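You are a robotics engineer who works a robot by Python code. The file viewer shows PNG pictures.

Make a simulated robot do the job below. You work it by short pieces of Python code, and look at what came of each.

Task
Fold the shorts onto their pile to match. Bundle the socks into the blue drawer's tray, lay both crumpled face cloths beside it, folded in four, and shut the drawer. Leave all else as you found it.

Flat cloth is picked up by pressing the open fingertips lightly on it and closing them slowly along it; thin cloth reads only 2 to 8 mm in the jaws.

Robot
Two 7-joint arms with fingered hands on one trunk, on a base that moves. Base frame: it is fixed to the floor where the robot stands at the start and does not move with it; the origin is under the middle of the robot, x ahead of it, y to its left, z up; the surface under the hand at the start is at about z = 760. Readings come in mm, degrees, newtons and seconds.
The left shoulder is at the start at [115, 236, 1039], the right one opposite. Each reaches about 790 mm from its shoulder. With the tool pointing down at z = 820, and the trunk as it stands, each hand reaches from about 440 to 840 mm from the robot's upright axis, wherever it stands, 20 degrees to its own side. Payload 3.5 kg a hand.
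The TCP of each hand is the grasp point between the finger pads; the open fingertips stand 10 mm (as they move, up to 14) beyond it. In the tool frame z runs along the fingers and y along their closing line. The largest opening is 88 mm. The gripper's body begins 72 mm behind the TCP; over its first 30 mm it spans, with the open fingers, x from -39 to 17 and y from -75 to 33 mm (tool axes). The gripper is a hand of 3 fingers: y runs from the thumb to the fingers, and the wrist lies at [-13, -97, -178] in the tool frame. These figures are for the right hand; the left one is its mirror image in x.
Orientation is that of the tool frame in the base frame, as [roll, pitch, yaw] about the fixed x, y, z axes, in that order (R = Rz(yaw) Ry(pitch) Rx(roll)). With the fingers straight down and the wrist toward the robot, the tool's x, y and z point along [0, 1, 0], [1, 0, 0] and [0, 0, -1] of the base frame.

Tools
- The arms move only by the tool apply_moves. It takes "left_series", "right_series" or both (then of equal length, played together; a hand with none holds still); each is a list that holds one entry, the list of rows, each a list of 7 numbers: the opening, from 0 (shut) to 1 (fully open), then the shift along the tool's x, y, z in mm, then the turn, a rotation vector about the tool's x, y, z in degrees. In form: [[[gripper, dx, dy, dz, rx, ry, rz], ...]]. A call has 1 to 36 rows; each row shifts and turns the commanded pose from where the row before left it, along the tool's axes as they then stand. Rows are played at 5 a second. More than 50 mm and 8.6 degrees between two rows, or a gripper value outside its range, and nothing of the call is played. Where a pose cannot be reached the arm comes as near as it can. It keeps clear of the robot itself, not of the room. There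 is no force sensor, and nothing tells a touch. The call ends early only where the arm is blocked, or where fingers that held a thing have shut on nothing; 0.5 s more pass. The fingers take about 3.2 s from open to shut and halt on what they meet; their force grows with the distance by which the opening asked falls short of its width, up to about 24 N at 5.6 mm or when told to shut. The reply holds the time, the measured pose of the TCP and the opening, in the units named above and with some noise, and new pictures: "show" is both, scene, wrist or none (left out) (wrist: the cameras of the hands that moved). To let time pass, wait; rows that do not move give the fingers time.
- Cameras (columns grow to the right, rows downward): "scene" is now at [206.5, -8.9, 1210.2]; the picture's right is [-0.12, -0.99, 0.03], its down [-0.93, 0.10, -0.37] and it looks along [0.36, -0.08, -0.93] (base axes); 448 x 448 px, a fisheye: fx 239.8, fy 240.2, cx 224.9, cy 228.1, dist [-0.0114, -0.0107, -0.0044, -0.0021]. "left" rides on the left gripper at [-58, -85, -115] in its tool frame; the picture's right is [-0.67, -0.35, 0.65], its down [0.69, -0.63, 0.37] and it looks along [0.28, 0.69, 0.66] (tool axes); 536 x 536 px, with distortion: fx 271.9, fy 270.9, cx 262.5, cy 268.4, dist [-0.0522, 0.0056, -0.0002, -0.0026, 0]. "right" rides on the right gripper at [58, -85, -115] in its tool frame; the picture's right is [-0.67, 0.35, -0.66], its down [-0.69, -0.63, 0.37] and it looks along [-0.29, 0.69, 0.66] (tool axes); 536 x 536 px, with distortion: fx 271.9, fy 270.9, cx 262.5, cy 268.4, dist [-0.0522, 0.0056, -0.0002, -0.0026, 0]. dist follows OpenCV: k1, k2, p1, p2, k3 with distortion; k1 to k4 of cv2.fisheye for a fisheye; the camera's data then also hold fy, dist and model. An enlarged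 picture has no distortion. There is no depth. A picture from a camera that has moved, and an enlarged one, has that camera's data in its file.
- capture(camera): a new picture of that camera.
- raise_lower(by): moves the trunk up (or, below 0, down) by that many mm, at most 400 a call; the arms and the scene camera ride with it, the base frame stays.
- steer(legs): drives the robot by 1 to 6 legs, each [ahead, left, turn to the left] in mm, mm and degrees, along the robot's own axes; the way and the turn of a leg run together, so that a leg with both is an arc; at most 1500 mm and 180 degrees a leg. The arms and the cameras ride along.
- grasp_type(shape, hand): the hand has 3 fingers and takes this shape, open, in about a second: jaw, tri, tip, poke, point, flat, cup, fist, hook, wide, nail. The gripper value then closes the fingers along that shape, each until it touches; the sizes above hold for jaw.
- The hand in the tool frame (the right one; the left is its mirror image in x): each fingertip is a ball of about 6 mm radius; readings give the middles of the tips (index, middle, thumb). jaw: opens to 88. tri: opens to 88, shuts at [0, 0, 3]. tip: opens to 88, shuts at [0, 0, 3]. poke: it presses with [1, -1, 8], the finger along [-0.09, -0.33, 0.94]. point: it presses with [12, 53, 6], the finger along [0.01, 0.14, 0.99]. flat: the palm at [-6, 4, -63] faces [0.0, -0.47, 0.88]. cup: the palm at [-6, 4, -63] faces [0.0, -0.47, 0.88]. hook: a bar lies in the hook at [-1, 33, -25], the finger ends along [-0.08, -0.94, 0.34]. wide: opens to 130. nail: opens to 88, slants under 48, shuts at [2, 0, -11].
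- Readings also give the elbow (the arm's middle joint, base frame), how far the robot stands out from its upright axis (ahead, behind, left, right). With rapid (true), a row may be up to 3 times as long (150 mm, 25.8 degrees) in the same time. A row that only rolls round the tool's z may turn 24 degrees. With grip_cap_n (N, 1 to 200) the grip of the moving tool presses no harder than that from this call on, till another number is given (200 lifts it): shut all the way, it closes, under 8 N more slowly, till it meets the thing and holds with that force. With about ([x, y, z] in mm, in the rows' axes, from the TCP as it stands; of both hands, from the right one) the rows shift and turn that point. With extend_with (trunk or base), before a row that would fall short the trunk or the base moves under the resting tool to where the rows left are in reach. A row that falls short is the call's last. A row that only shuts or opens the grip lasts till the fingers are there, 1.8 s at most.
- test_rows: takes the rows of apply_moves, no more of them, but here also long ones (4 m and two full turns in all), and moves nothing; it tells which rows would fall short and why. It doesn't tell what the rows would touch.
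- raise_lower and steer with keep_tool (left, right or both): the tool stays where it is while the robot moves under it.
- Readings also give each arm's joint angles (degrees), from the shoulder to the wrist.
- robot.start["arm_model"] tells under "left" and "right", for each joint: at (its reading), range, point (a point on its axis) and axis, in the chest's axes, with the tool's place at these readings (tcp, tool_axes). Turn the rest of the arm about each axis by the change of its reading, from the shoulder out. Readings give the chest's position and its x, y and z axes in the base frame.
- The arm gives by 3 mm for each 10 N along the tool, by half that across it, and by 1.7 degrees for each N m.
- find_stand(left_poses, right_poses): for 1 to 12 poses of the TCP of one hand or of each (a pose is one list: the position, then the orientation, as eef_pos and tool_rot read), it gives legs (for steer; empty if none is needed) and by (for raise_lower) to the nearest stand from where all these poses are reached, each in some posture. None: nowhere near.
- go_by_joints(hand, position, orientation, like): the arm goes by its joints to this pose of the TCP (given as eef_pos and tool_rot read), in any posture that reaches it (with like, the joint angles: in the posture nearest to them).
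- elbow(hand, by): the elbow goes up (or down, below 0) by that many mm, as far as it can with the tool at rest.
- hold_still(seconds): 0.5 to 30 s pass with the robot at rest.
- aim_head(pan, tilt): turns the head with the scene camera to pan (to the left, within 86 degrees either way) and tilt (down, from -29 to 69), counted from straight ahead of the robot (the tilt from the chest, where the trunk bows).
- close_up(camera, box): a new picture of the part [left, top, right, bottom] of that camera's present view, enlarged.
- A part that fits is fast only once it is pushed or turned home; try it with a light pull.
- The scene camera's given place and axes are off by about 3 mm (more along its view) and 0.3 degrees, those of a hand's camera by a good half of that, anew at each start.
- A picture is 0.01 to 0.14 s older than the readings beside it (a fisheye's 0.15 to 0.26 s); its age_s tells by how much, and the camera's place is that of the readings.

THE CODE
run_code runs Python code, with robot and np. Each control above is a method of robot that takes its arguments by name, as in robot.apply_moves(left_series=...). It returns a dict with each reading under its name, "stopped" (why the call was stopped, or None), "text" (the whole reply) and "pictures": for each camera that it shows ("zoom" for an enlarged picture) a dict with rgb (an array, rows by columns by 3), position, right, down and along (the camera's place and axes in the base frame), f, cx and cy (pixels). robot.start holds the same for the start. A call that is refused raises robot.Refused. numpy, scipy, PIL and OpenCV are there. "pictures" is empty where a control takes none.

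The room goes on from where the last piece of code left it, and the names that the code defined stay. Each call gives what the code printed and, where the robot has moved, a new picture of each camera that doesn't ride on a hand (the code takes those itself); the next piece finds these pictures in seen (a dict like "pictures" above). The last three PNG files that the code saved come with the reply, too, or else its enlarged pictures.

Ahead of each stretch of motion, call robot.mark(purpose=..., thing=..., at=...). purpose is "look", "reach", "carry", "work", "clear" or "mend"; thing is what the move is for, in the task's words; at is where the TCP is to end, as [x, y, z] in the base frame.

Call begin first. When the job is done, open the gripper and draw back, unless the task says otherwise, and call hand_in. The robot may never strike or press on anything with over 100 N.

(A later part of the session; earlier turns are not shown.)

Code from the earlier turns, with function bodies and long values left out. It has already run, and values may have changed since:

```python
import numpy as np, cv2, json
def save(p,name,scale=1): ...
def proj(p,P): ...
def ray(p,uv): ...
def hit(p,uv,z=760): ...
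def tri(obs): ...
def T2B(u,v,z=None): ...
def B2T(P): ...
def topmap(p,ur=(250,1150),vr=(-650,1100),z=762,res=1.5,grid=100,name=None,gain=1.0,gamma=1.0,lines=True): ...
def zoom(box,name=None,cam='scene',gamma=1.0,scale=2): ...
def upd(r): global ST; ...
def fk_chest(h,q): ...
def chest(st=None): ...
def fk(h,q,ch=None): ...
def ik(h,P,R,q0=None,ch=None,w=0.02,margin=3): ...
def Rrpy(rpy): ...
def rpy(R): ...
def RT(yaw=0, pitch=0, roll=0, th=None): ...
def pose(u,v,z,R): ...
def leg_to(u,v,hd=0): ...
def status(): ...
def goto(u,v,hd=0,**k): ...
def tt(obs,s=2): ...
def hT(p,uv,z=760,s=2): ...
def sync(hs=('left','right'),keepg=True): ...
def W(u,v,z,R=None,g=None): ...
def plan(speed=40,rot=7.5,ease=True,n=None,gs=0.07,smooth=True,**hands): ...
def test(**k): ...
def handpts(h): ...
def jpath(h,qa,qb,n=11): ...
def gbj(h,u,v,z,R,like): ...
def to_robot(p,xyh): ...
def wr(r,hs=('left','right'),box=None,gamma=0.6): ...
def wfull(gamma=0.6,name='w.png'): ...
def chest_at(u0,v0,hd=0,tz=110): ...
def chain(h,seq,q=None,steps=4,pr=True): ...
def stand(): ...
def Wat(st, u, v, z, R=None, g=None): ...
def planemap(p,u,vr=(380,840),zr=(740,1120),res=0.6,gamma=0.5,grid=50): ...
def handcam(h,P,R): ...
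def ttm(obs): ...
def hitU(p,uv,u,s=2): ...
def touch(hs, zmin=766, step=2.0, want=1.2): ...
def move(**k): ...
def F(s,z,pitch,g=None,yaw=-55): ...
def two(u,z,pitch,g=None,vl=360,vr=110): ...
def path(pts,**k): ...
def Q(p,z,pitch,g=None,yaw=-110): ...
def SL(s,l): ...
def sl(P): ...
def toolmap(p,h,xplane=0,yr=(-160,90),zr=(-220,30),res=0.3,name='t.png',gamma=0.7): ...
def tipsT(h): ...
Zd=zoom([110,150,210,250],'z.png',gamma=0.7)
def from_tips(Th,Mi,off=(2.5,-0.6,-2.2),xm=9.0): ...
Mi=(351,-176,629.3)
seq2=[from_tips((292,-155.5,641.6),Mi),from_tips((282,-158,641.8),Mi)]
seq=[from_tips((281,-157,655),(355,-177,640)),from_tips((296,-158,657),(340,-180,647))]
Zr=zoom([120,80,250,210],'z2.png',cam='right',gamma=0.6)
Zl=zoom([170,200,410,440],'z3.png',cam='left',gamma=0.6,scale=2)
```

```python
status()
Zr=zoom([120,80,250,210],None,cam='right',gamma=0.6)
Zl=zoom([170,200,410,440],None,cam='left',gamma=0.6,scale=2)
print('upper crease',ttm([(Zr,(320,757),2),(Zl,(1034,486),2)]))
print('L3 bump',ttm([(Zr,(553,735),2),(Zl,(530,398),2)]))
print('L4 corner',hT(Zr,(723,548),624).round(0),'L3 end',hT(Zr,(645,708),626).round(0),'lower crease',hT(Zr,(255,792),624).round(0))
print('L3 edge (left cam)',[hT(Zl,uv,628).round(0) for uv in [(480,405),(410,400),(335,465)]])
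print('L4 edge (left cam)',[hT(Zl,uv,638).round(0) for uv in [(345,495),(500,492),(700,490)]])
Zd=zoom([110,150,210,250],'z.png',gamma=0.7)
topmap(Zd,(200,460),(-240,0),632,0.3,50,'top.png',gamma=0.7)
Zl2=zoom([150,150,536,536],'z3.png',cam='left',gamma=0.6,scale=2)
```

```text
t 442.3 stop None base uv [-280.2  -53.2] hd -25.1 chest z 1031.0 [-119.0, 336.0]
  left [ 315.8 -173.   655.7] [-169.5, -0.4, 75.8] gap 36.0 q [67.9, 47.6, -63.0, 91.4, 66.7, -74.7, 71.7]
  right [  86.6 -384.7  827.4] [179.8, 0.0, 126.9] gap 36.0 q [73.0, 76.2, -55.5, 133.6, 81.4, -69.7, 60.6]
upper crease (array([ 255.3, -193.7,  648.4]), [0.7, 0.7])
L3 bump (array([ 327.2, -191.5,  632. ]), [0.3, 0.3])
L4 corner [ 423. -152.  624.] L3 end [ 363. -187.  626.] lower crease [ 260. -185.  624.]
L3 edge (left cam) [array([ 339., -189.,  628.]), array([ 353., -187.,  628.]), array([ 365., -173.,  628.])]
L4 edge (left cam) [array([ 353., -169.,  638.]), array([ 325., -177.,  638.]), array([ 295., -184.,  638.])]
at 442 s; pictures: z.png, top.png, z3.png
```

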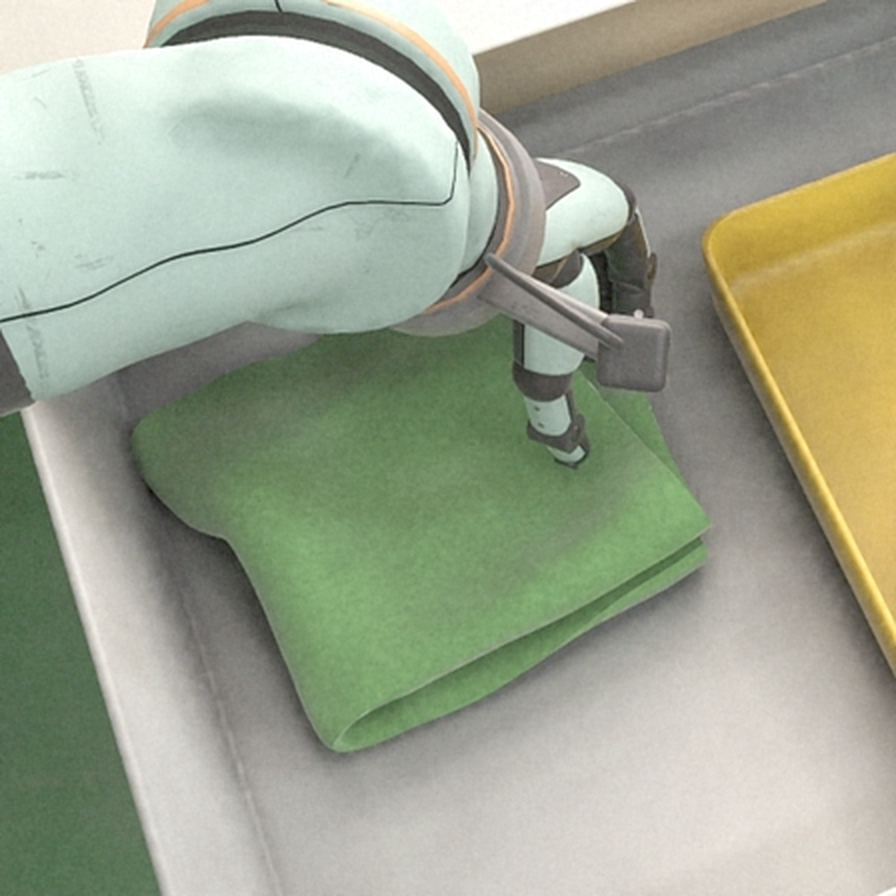

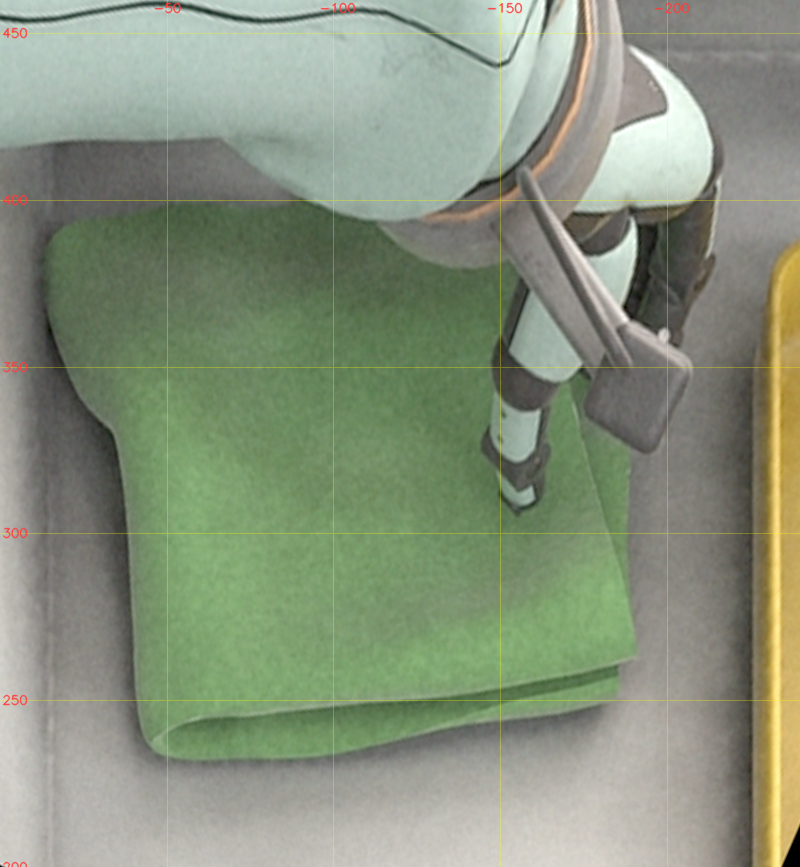

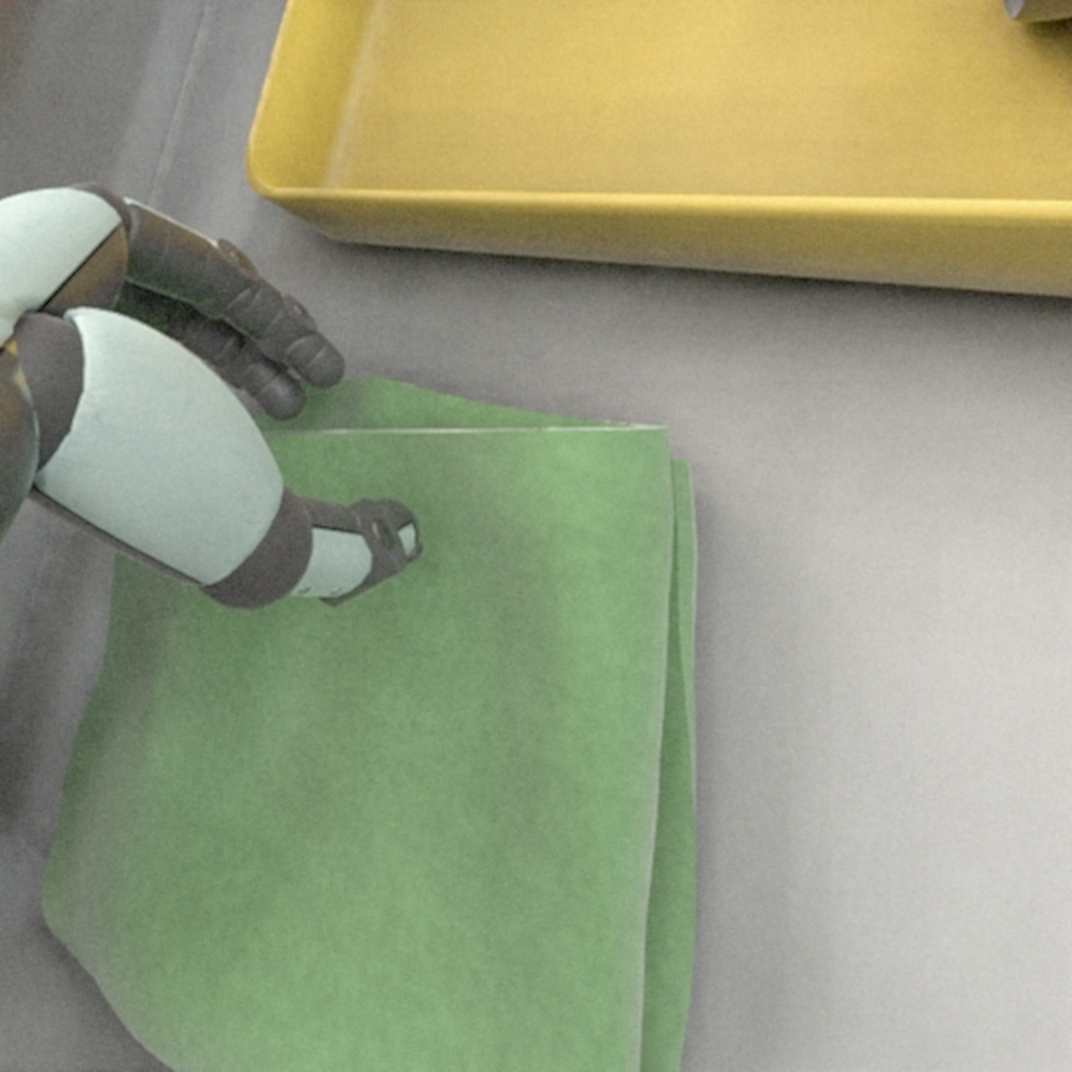

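```python
Mi=(351,-180,628.3)
seq=[from_tips((310,-161,652),(351,-180,642)),from_tips((310,-161,636.3),Mi)]
seq2=[from_tips((301,-163.5,636.3),Mi),from_tips((292,-166,636.3),Mi)]
for w,i in seq+seq2: print(i)
r=move(left=[w for w,i in seq],speed=7,rot=4,gs=0.05,ease=False,smooth=False)
print(tipsT('left'))
r=move(left=[w for w,i in seq2],speed=3,rot=3,gs=0.035,ease=False,smooth=False)
print(tipsT('left'))
Zr=zoom([120,80,250,210],'z2.png',cam='right',gamma=0.6)
Zl=zoom([170,200,410,440],'z3.png',cam='left',gamma=0.6,scale=2)
```

```text
(array([ 325.8, -173.9,  652.2]), array([-36.4, -11.7]), np.float64(0.37))
(array([ 325.7, -173.8,  637.6]), array([-36.4,  -9.2]), np.float64(0.36))
(array([ 321.8, -175.3,  637.6]), array([-28.1,  -7.9]), np.float64(0.45))
(array([ 317.7, -176.7,  637.6]), array([-21.9,  -6.8]), np.float64(0.54))
left at [ 328.  -174.5  637.2] err [ 2.3 -0.7 -0.4] 0.4 gap 33.0 tips [[-5.0, 22.6, 3.4], [9.0, 22.0, 2.3], [0.6, -22.9, 1.6]] elbow [196.6 145.2 895. ] t 443.7
[[ 342.6 -191.5  630.3]
 [ 350.5 -180.   631.5]
 [ 309.9 -160.5  639.2]]
left at [ 320.8 -177.5  636.9] err [ 3.1 -0.8 -0.7] 0.2 gap 51.2 tips [[-5.1, 29.2, 3.1], [8.4, 32.3, 3.6], [0.5, -33.4, 2.6]] elbow [191.7 138.6 886. ] t 445.3
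[[ 345.5 -192.9  630.4]
 [ 353.3 -181.5  629.6]
 [ 289.9 -164.5  638.2]]
at 446 s; pictures: scene, z2.png, z3.png
```

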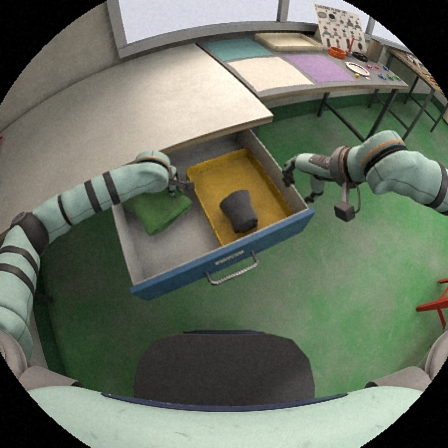

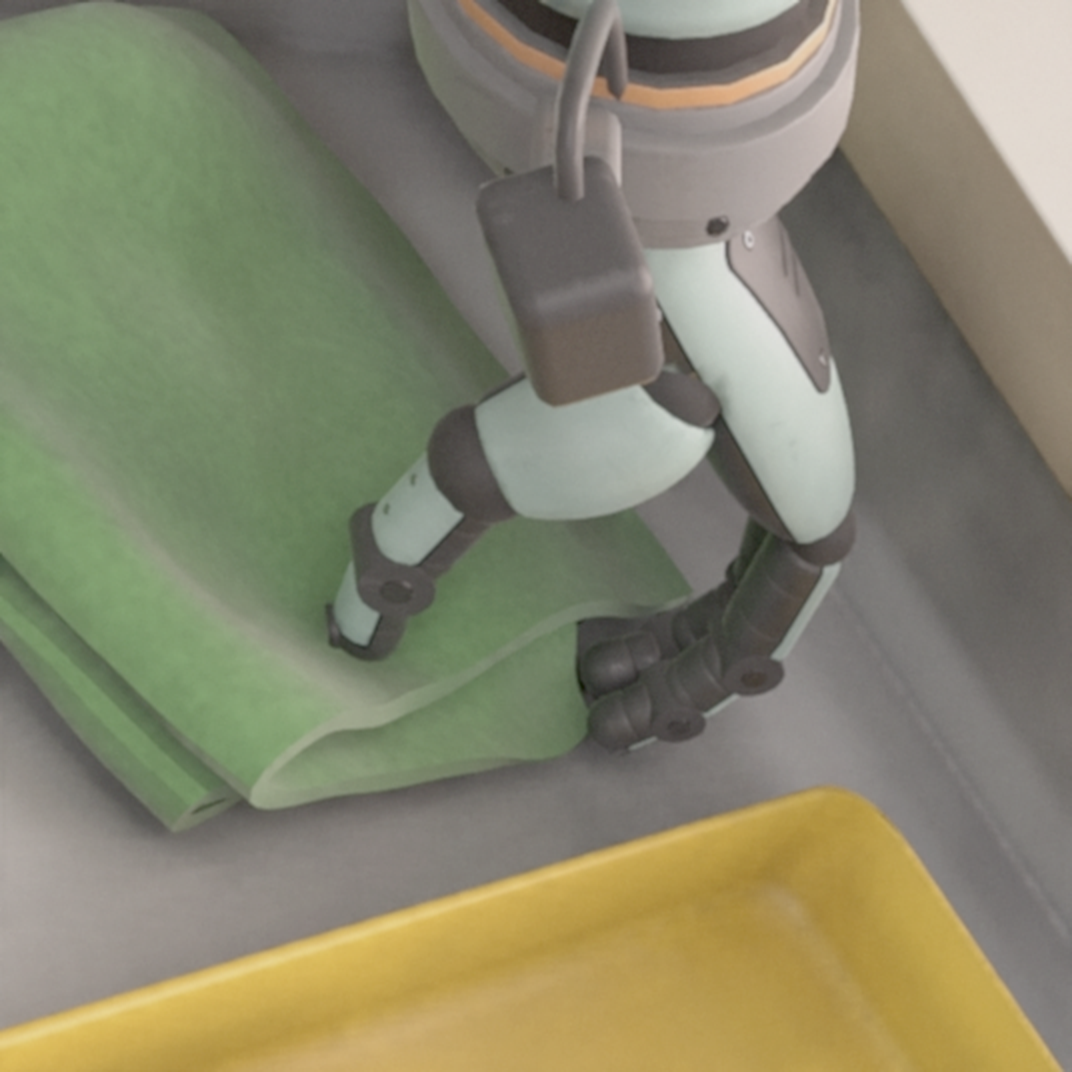

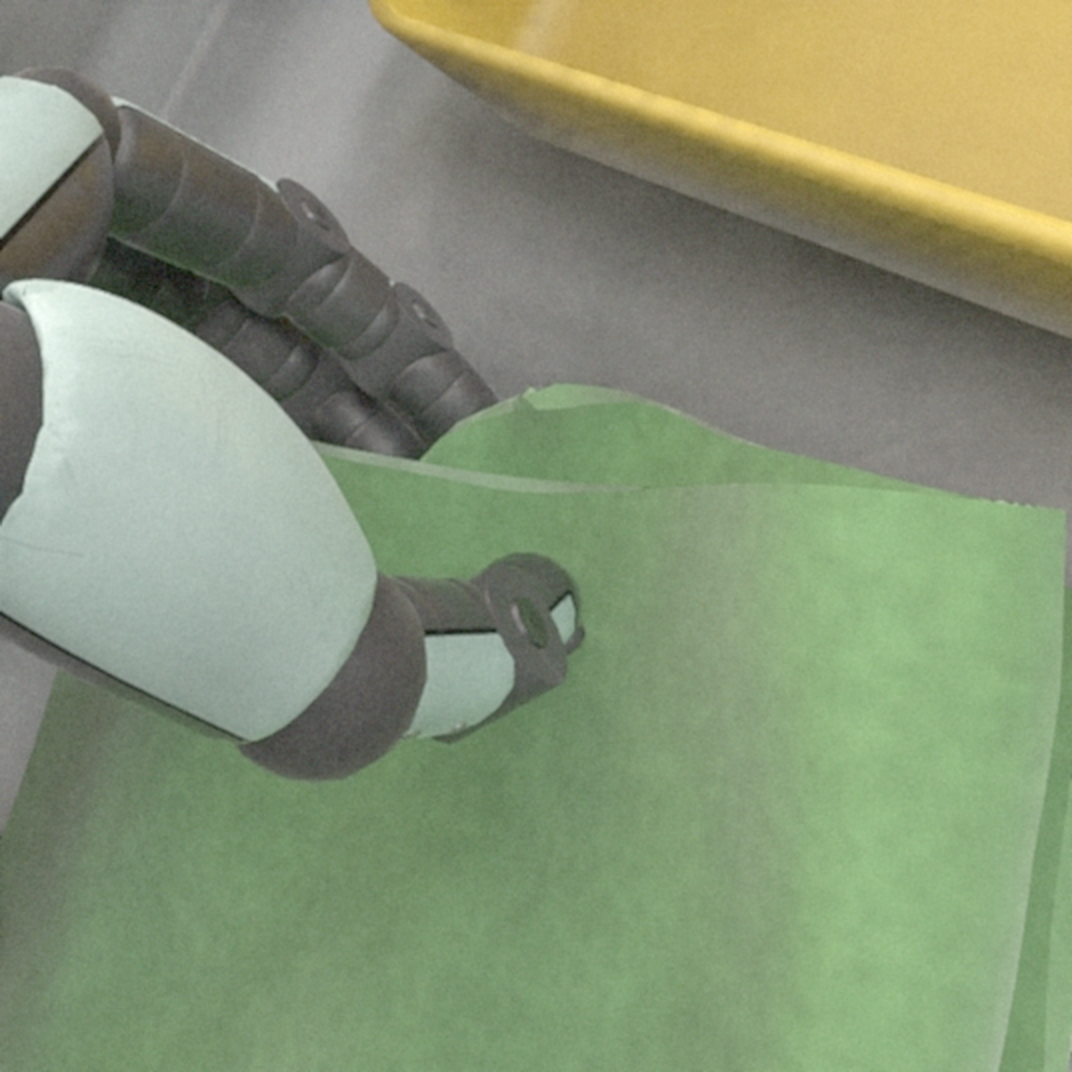

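```python
w1,i1=from_tips((288,-165,650),(352,-182,650)); print(i1)
P=[w1,W(318,-174,668,RT(-40,-4),0.5),W(322,-172,668,RT(-74,-2),0.46)]
t=test(left=P,speed=10); print(t['text'][:40])
r=move(left=P,speed=10,rot=7,gs=0.06)
print(tipsT('left'))
Zr=zoom([120,90,250,220],'z2.png',cam='right',gamma=0.6)
Zl=zoom([170,170,450,450],'z3.png',cam='left',gamma=0.6,scale=2)
Zd=zoom([115,160,205,250],'z.png',gamma=0.7)
```

```text
(array([ 315.7, -177. ,  655.3]), array([-22.7,   0.7]), np.float64(0.6))
11 rows: every row is in reach
left fingertips at the last pose, as now bent (base frame): [[372.0, -49.0, 663.0], [386.0, -43.0, 664.0], [355.0, -21.0, 666.0]]
every row is in reach
left fingertips at
left at [ 324.5 -172.8  666.7] err [ 2.5 -0.8 -1.3] 0.3 gap 40.9 tips [[-5.2, 26.3, 3.5], [8.9, 27.6, 3.3], [0.1, -26.2, 3.1]] elbow [207.2 175.4 934. ] t 448.9
[[ 326.8 -199.4  662.2]
 [ 340.7 -196.7  662.4]
 [ 317.2 -147.6  664.6]]
at 449 s; pictures: scene, z2.png, z3.png, z.png
```

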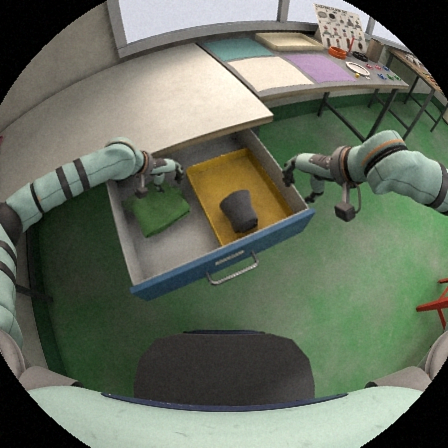

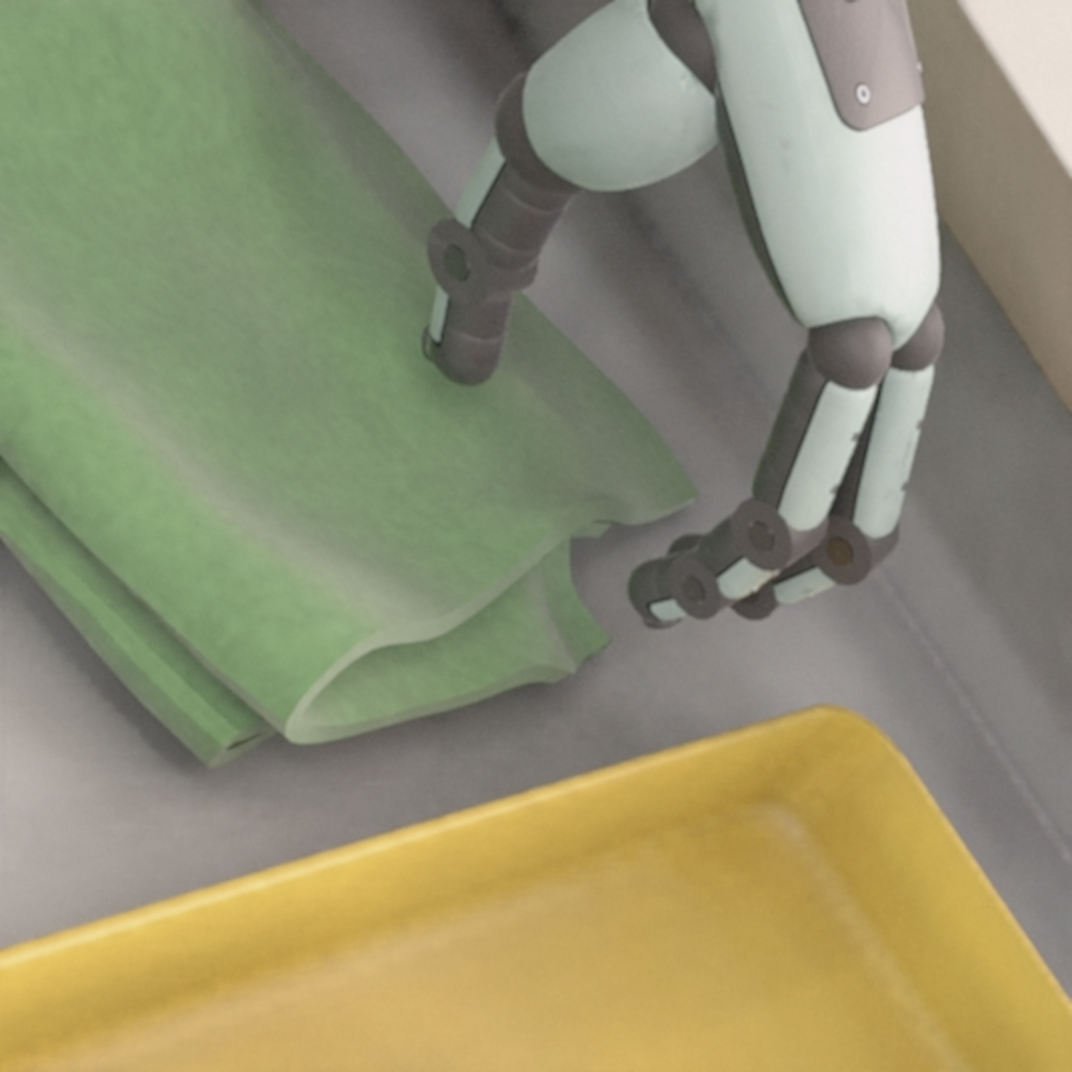

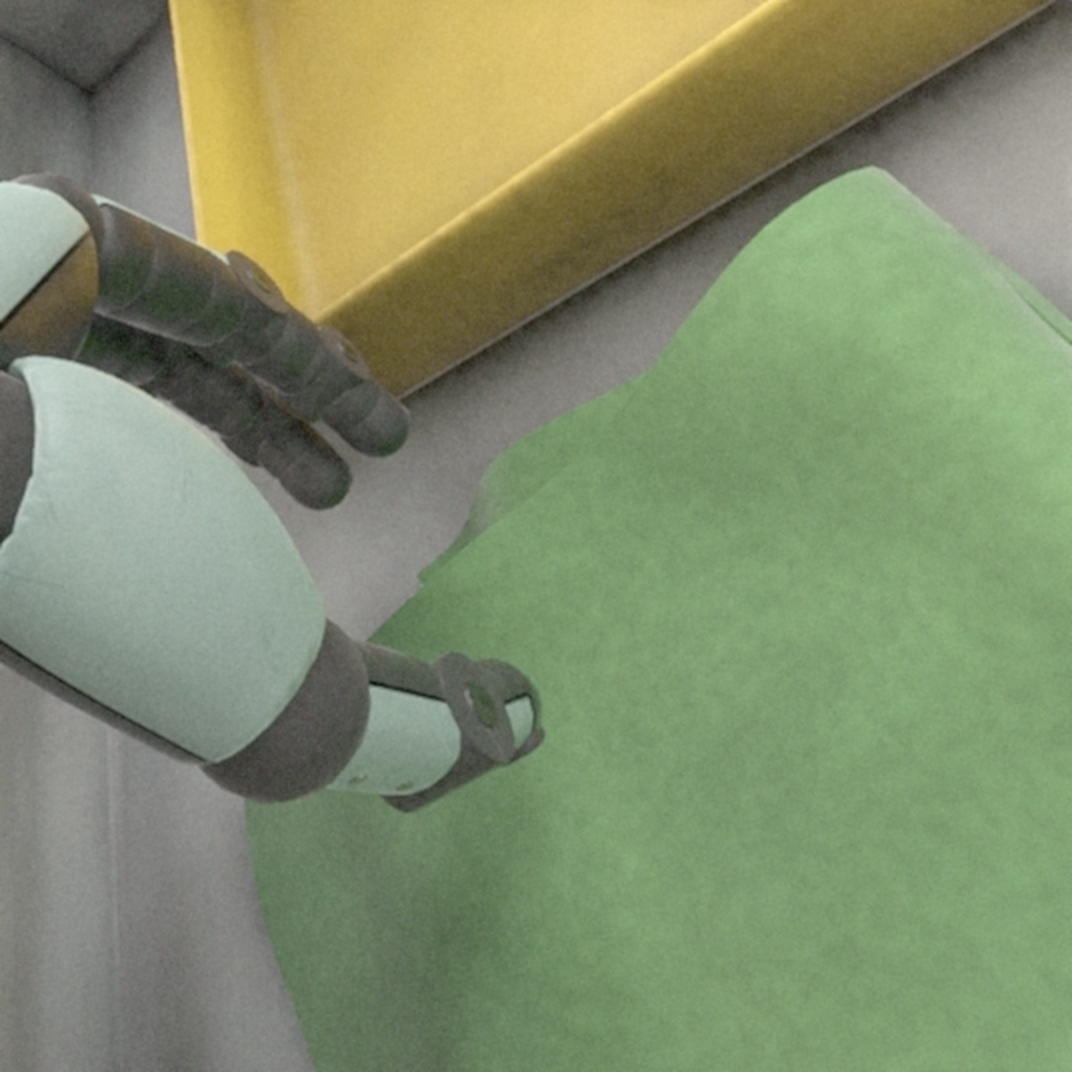

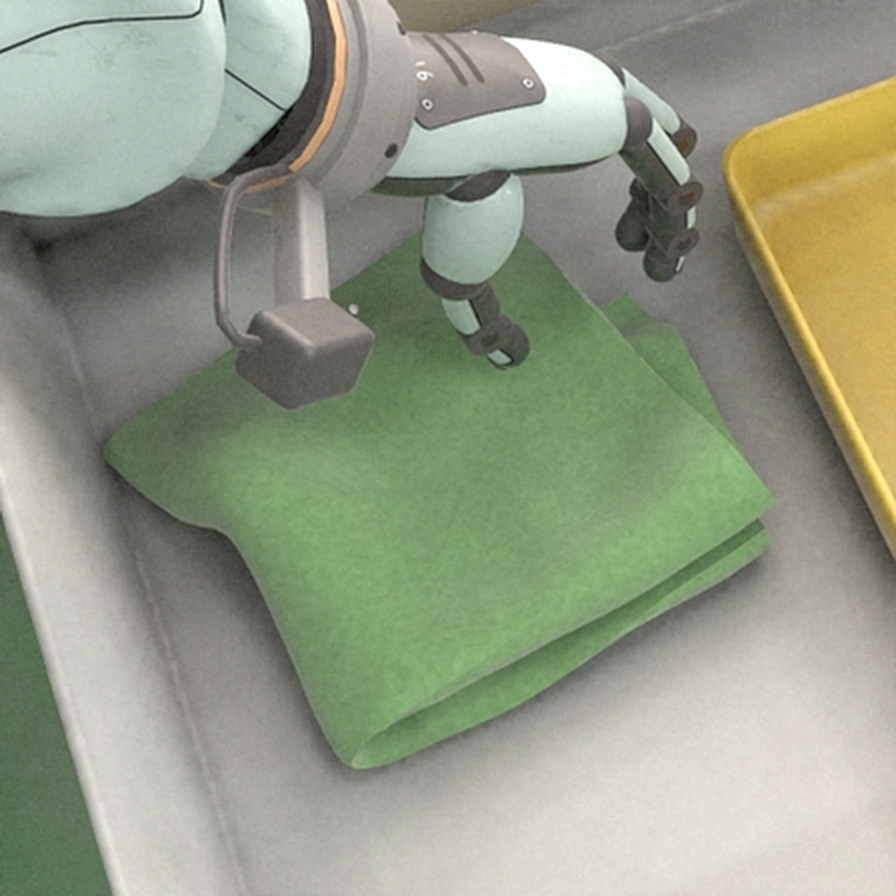

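```python
status()
Zr=zoom([120,90,250,220],None,cam='right')
Zl=zoom([170,170,450,450],None,cam='left')
Zd=zoom([115,160,205,250],None)
print('upper crease',ttm([(Zr,(288,730),2),(Zd,(773,503),2)]),ttm([(Zr,(288,730),2),(Zl,(878,170),2)]))
print('L3 corner',ttm([(Zr,(608,643),2),(Zd,(625,294),2)]),ttm([(Zr,(608,643),2),(Zl,(420,578),2)]))
print('L3 bump',ttm([(Zr,(568,672),2),(Zd,(674,325),2)]))
print('L4 corner',hT(Zr,(695,497),623).round(0),'L1/2 corner',hT(Zr,(608,530),625).round(0))
# L4 end edge: match the right camera's edge points against the edge line in the scene picture
def edge3d(pa,uva,pb,l0,l1,s=2):
    best=None
    for z in np.arange(620,670,0.25):
        X=hit(pa,((uva[0]+.5)/s-.5,(uva[1]+.5)/s-.5),z); q=(proj(pb,np.array(X))+.5)*s-.5
        a=np.array(l0,float); b=np.array(l1,float); t_=(b-a)/np.linalg.norm(b-a); d_=abs((q-a)[0]*t_[1]-(q-a)[1]*t_[0])
        if best is None or d_<best[0]: best=(d_,B2T(X).round(0))
    return best
for uv in [(345,655),(400,635),(450,618),(510,578),(570,532)]: print('L4 edge',uv,edge3d(Zr,uv,Zd,(773,503),(590,300)))
for uv in [(400,715),(470,695),(530,680)]: print('L3 edge',uv,edge3d(Zr,uv,Zd,(740,452),(676,328)))
topmap(Zd,(200,440),(-240,0),632,0.3,50,'top.png',gamma=0.7)
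```

```text
t 448.9 stop None base uv [-280.2  -53.2] hd -25.1 chest z 1031.3 [-119.0, 336.0]
  left [ 324.5 -172.8  666.7] [-177.9, -0.2, 39.0] gap 40.9 q [70.4, 54.7, -68.0, 88.3, 84.2, -46.5, 13.1]
  right [  86.7 -384.4  827.5] [179.8, 0.0, 126.9] gap 36.0 q [73.0, 76.2, -55.6, 133.6, 81.4, -69.7, 60.6]
upper crease (array([ 246. , -199.1,  642.4]), [2.0, 2.0]) (array([ 242.1, -202.6,  649.3]), [0.4, 0.4])
L3 corner (array([ 353.5, -186. ,  621.1]), [1.6, 1.6]) (array([ 349.7, -188.5,  625.5]), [0.7, 0.7])
L3 bump (array([ 327.1, -195.3,  631.3]), [1.1, 1.1])
L4 corner [ 408. -158.  623.] L1/2 corner [ 373. -163.  625.]
L4 edge (345, 655) (np.float64(0.0034048241045923078), array([ 264., -191.,  648.]))
L4 edge (400, 635) (np.float64(0.04875762588304866), array([ 283., -187.,  644.]))
L4 edge (450, 618) (np.float64(0.036658112520470354), array([ 301., -184.,  640.]))
L4 edge (510, 578) (np.float64(0.01365720916980706), array([ 321., -178.,  640.]))
L4 edge (570, 532) (np.float64(0.18482846104453188), array([ 342., -172.,  642.]))
L3 edge (400, 715) (np.float64(0.20690024912017435), array([ 282., -196.,  632.]))
L3 edge (470, 695) (np.float64(0.12962001129425715), array([ 301., -196.,  632.]))
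L3 edge (530, 680) (np.float64(0.07128766743070969), array([ 318., -195.,  631.]))
at 449 s; pictures: top.png
```

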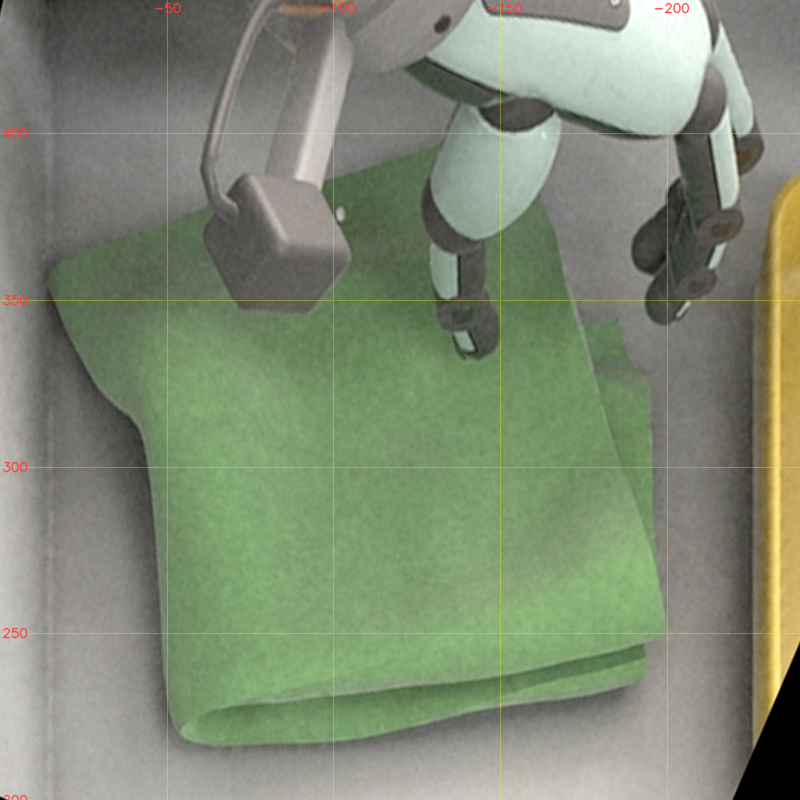

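```python
A=[W(312.5,-169.5,654,RT(-74,3),0.41),W(312,-169.3,643.5,RT(-74,5),0.40)]
B=[W(310,-162,643.7,RT(-74,8),0.22),W(307.8,-154.6,644.3,RT(-74,14),0.0)]
r=move(left=A,speed=9,rot=5,gs=0.06)
print(tipsT('left'))
r=move(left=B,speed=5,rot=4,gs=0.045,extra=2,ease=False,cap=12)
print(tipsT('left'))
Zr=zoom([120,90,250,220],'z2.png',cam='right',gamma=0.6)
Zl=zoom([170,170,450,450],'z3.png',cam='left',gamma=0.6,scale=2)
```

```text
left at [ 314.8 -170.   643.1] err [ 2.8 -0.7 -0.4] 0.3 gap 35.6 tips [[-4.8, 23.7, 3.7], [9.1, 24.2, 2.7], [0.2, -25.3, 2.1]] elbow [192.5 194.6 910. ] t 450.3
[[ 316.9 -194.3  641.5]
 [ 330.3 -190.8  642.6]
 [ 308.1 -145.9  638.8]]
left at [ 310.5 -154.7  642.8] err [ 2.7 -0.1 -1.5] 0.1 gap 7.9 tips [[-6.3, 9.2, 2.7], [9.1, 8.5, 2.5], [0.4, -4.9, -0.4]] elbow [176.5 226.3 903. ] t 452.9
[[ 307.1 -165.7  642.4]
 [ 321.7 -160.7  642.4]
 [ 309.6 -149.9  642. ]]
at 453 s; pictures: scene, z2.png, z3.png
```

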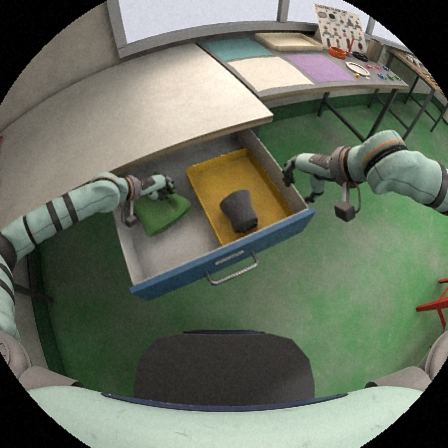

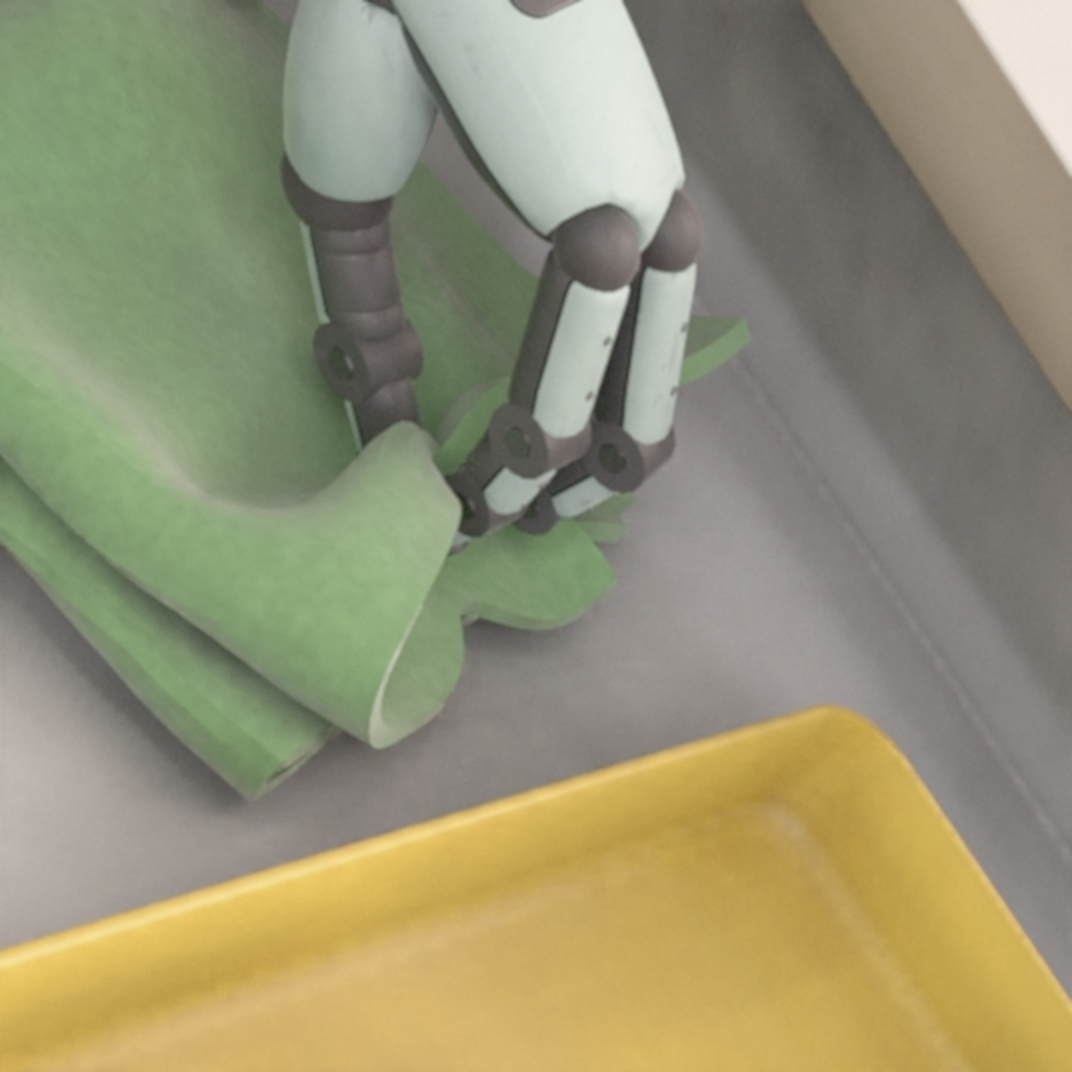

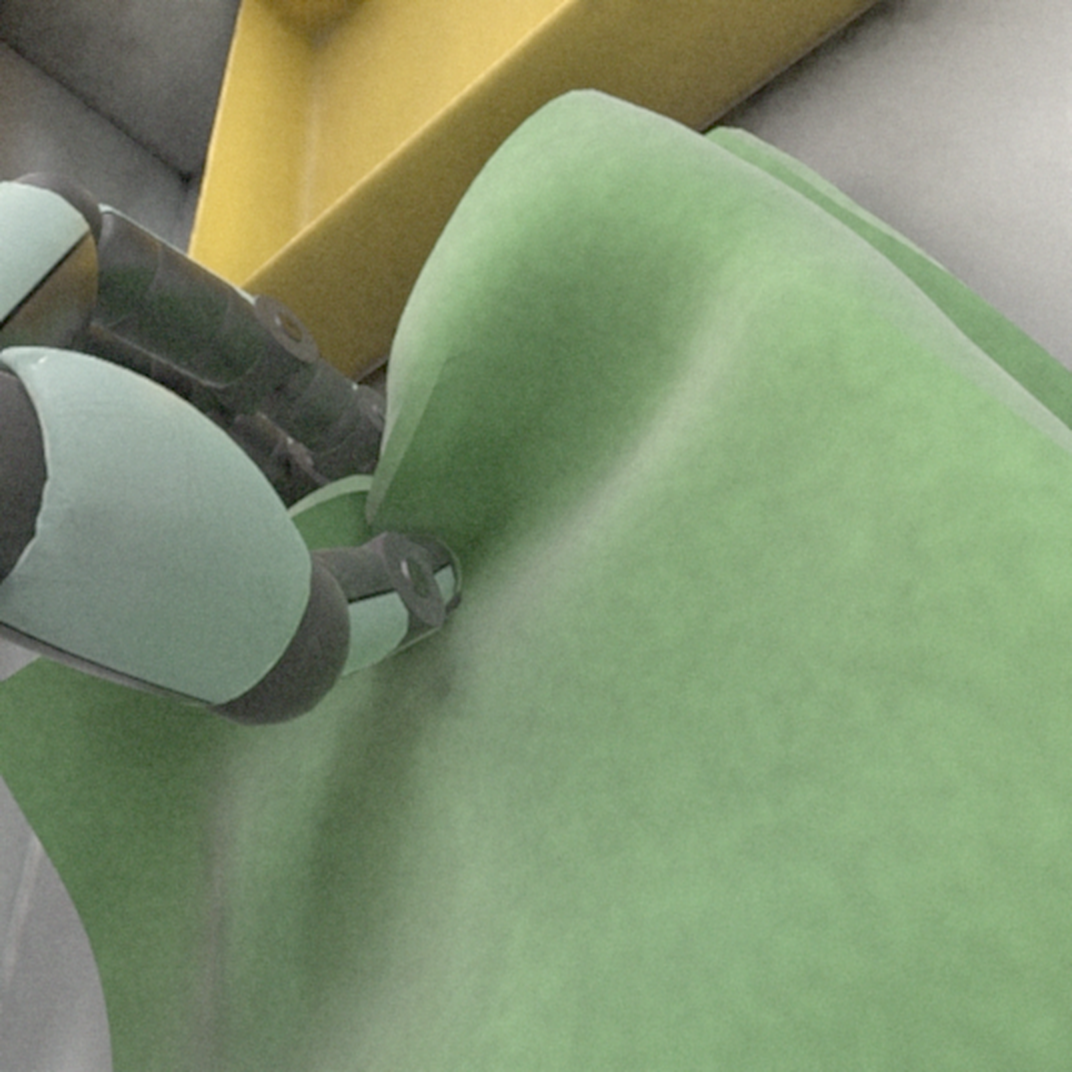

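```python
r=move(left=[W(305,-152,670,RT(-76,18))],speed=8,rot=4)
Zr=zoom([120,80,250,210],'z2.png',cam='right',gamma=0.6)
Zd=zoom([115,160,205,250],'z.png',gamma=0.7)
```

```text
left at [ 307.5 -152.3  668.2] err [ 2.5 -0.3 -1.8] 0.4 gap 7.9 tips [[-5.8, 8.7, 2.8], [9.8, 7.6, 2.3], [-1.0, -4.8, -0.1]] elbow [177.8 239.8 918. ] t 455.2
at 455 s; pictures: scene, z2.png, z.png
```

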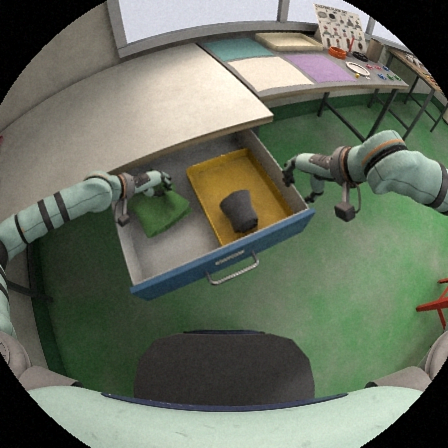

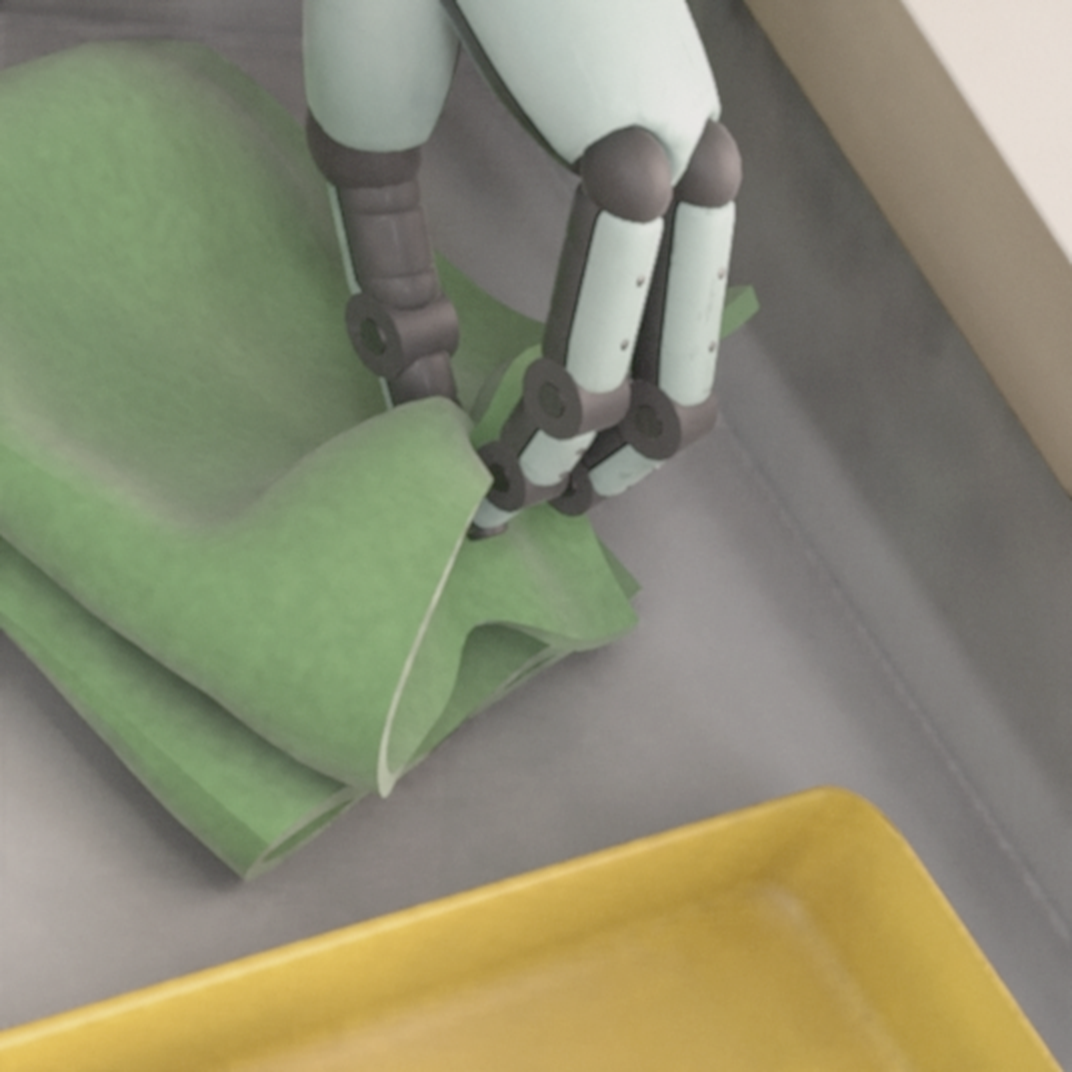

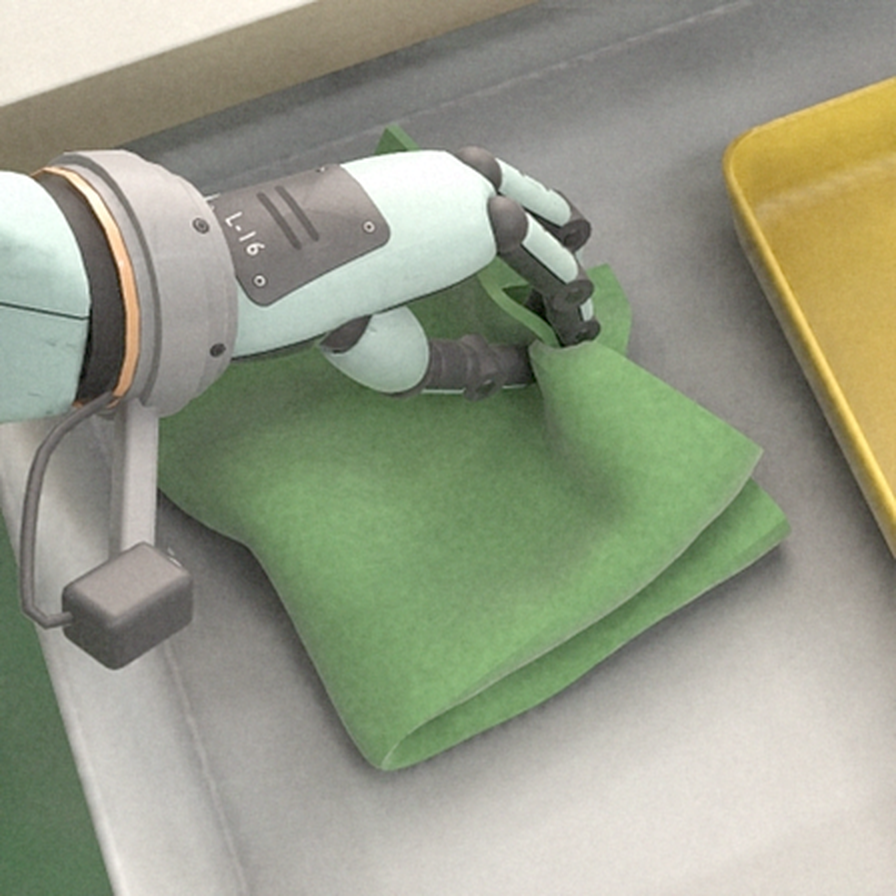

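```python
r=move(left=[W(292,-153,680,RT(-80,18)),W(270,-158,678,RT(-86,18))],speed=7,rot=4)
Zr=zoom([100,70,240,210],'z2.png',cam='right',gamma=0.6)
Zd=zoom([115,160,205,250],'z.png',gamma=0.7)
Zl=zoom([100,120,500,520],'z3.png',cam='left',gamma=0.6,scale=1.6)
```

```text
left at [ 272.1 -158.9  675.5] err [ 2.1 -0.9 -2.5] 0.2 gap 7.9 tips [[-5.8, 8.7, 2.8], [9.8, 7.6, 2.3], [-1.0, -4.8, -0.1]] elbow [178.6 241.7 923. ] t 457.1
at 458 s; pictures: scene, z2.png, z.png, z3.png
```

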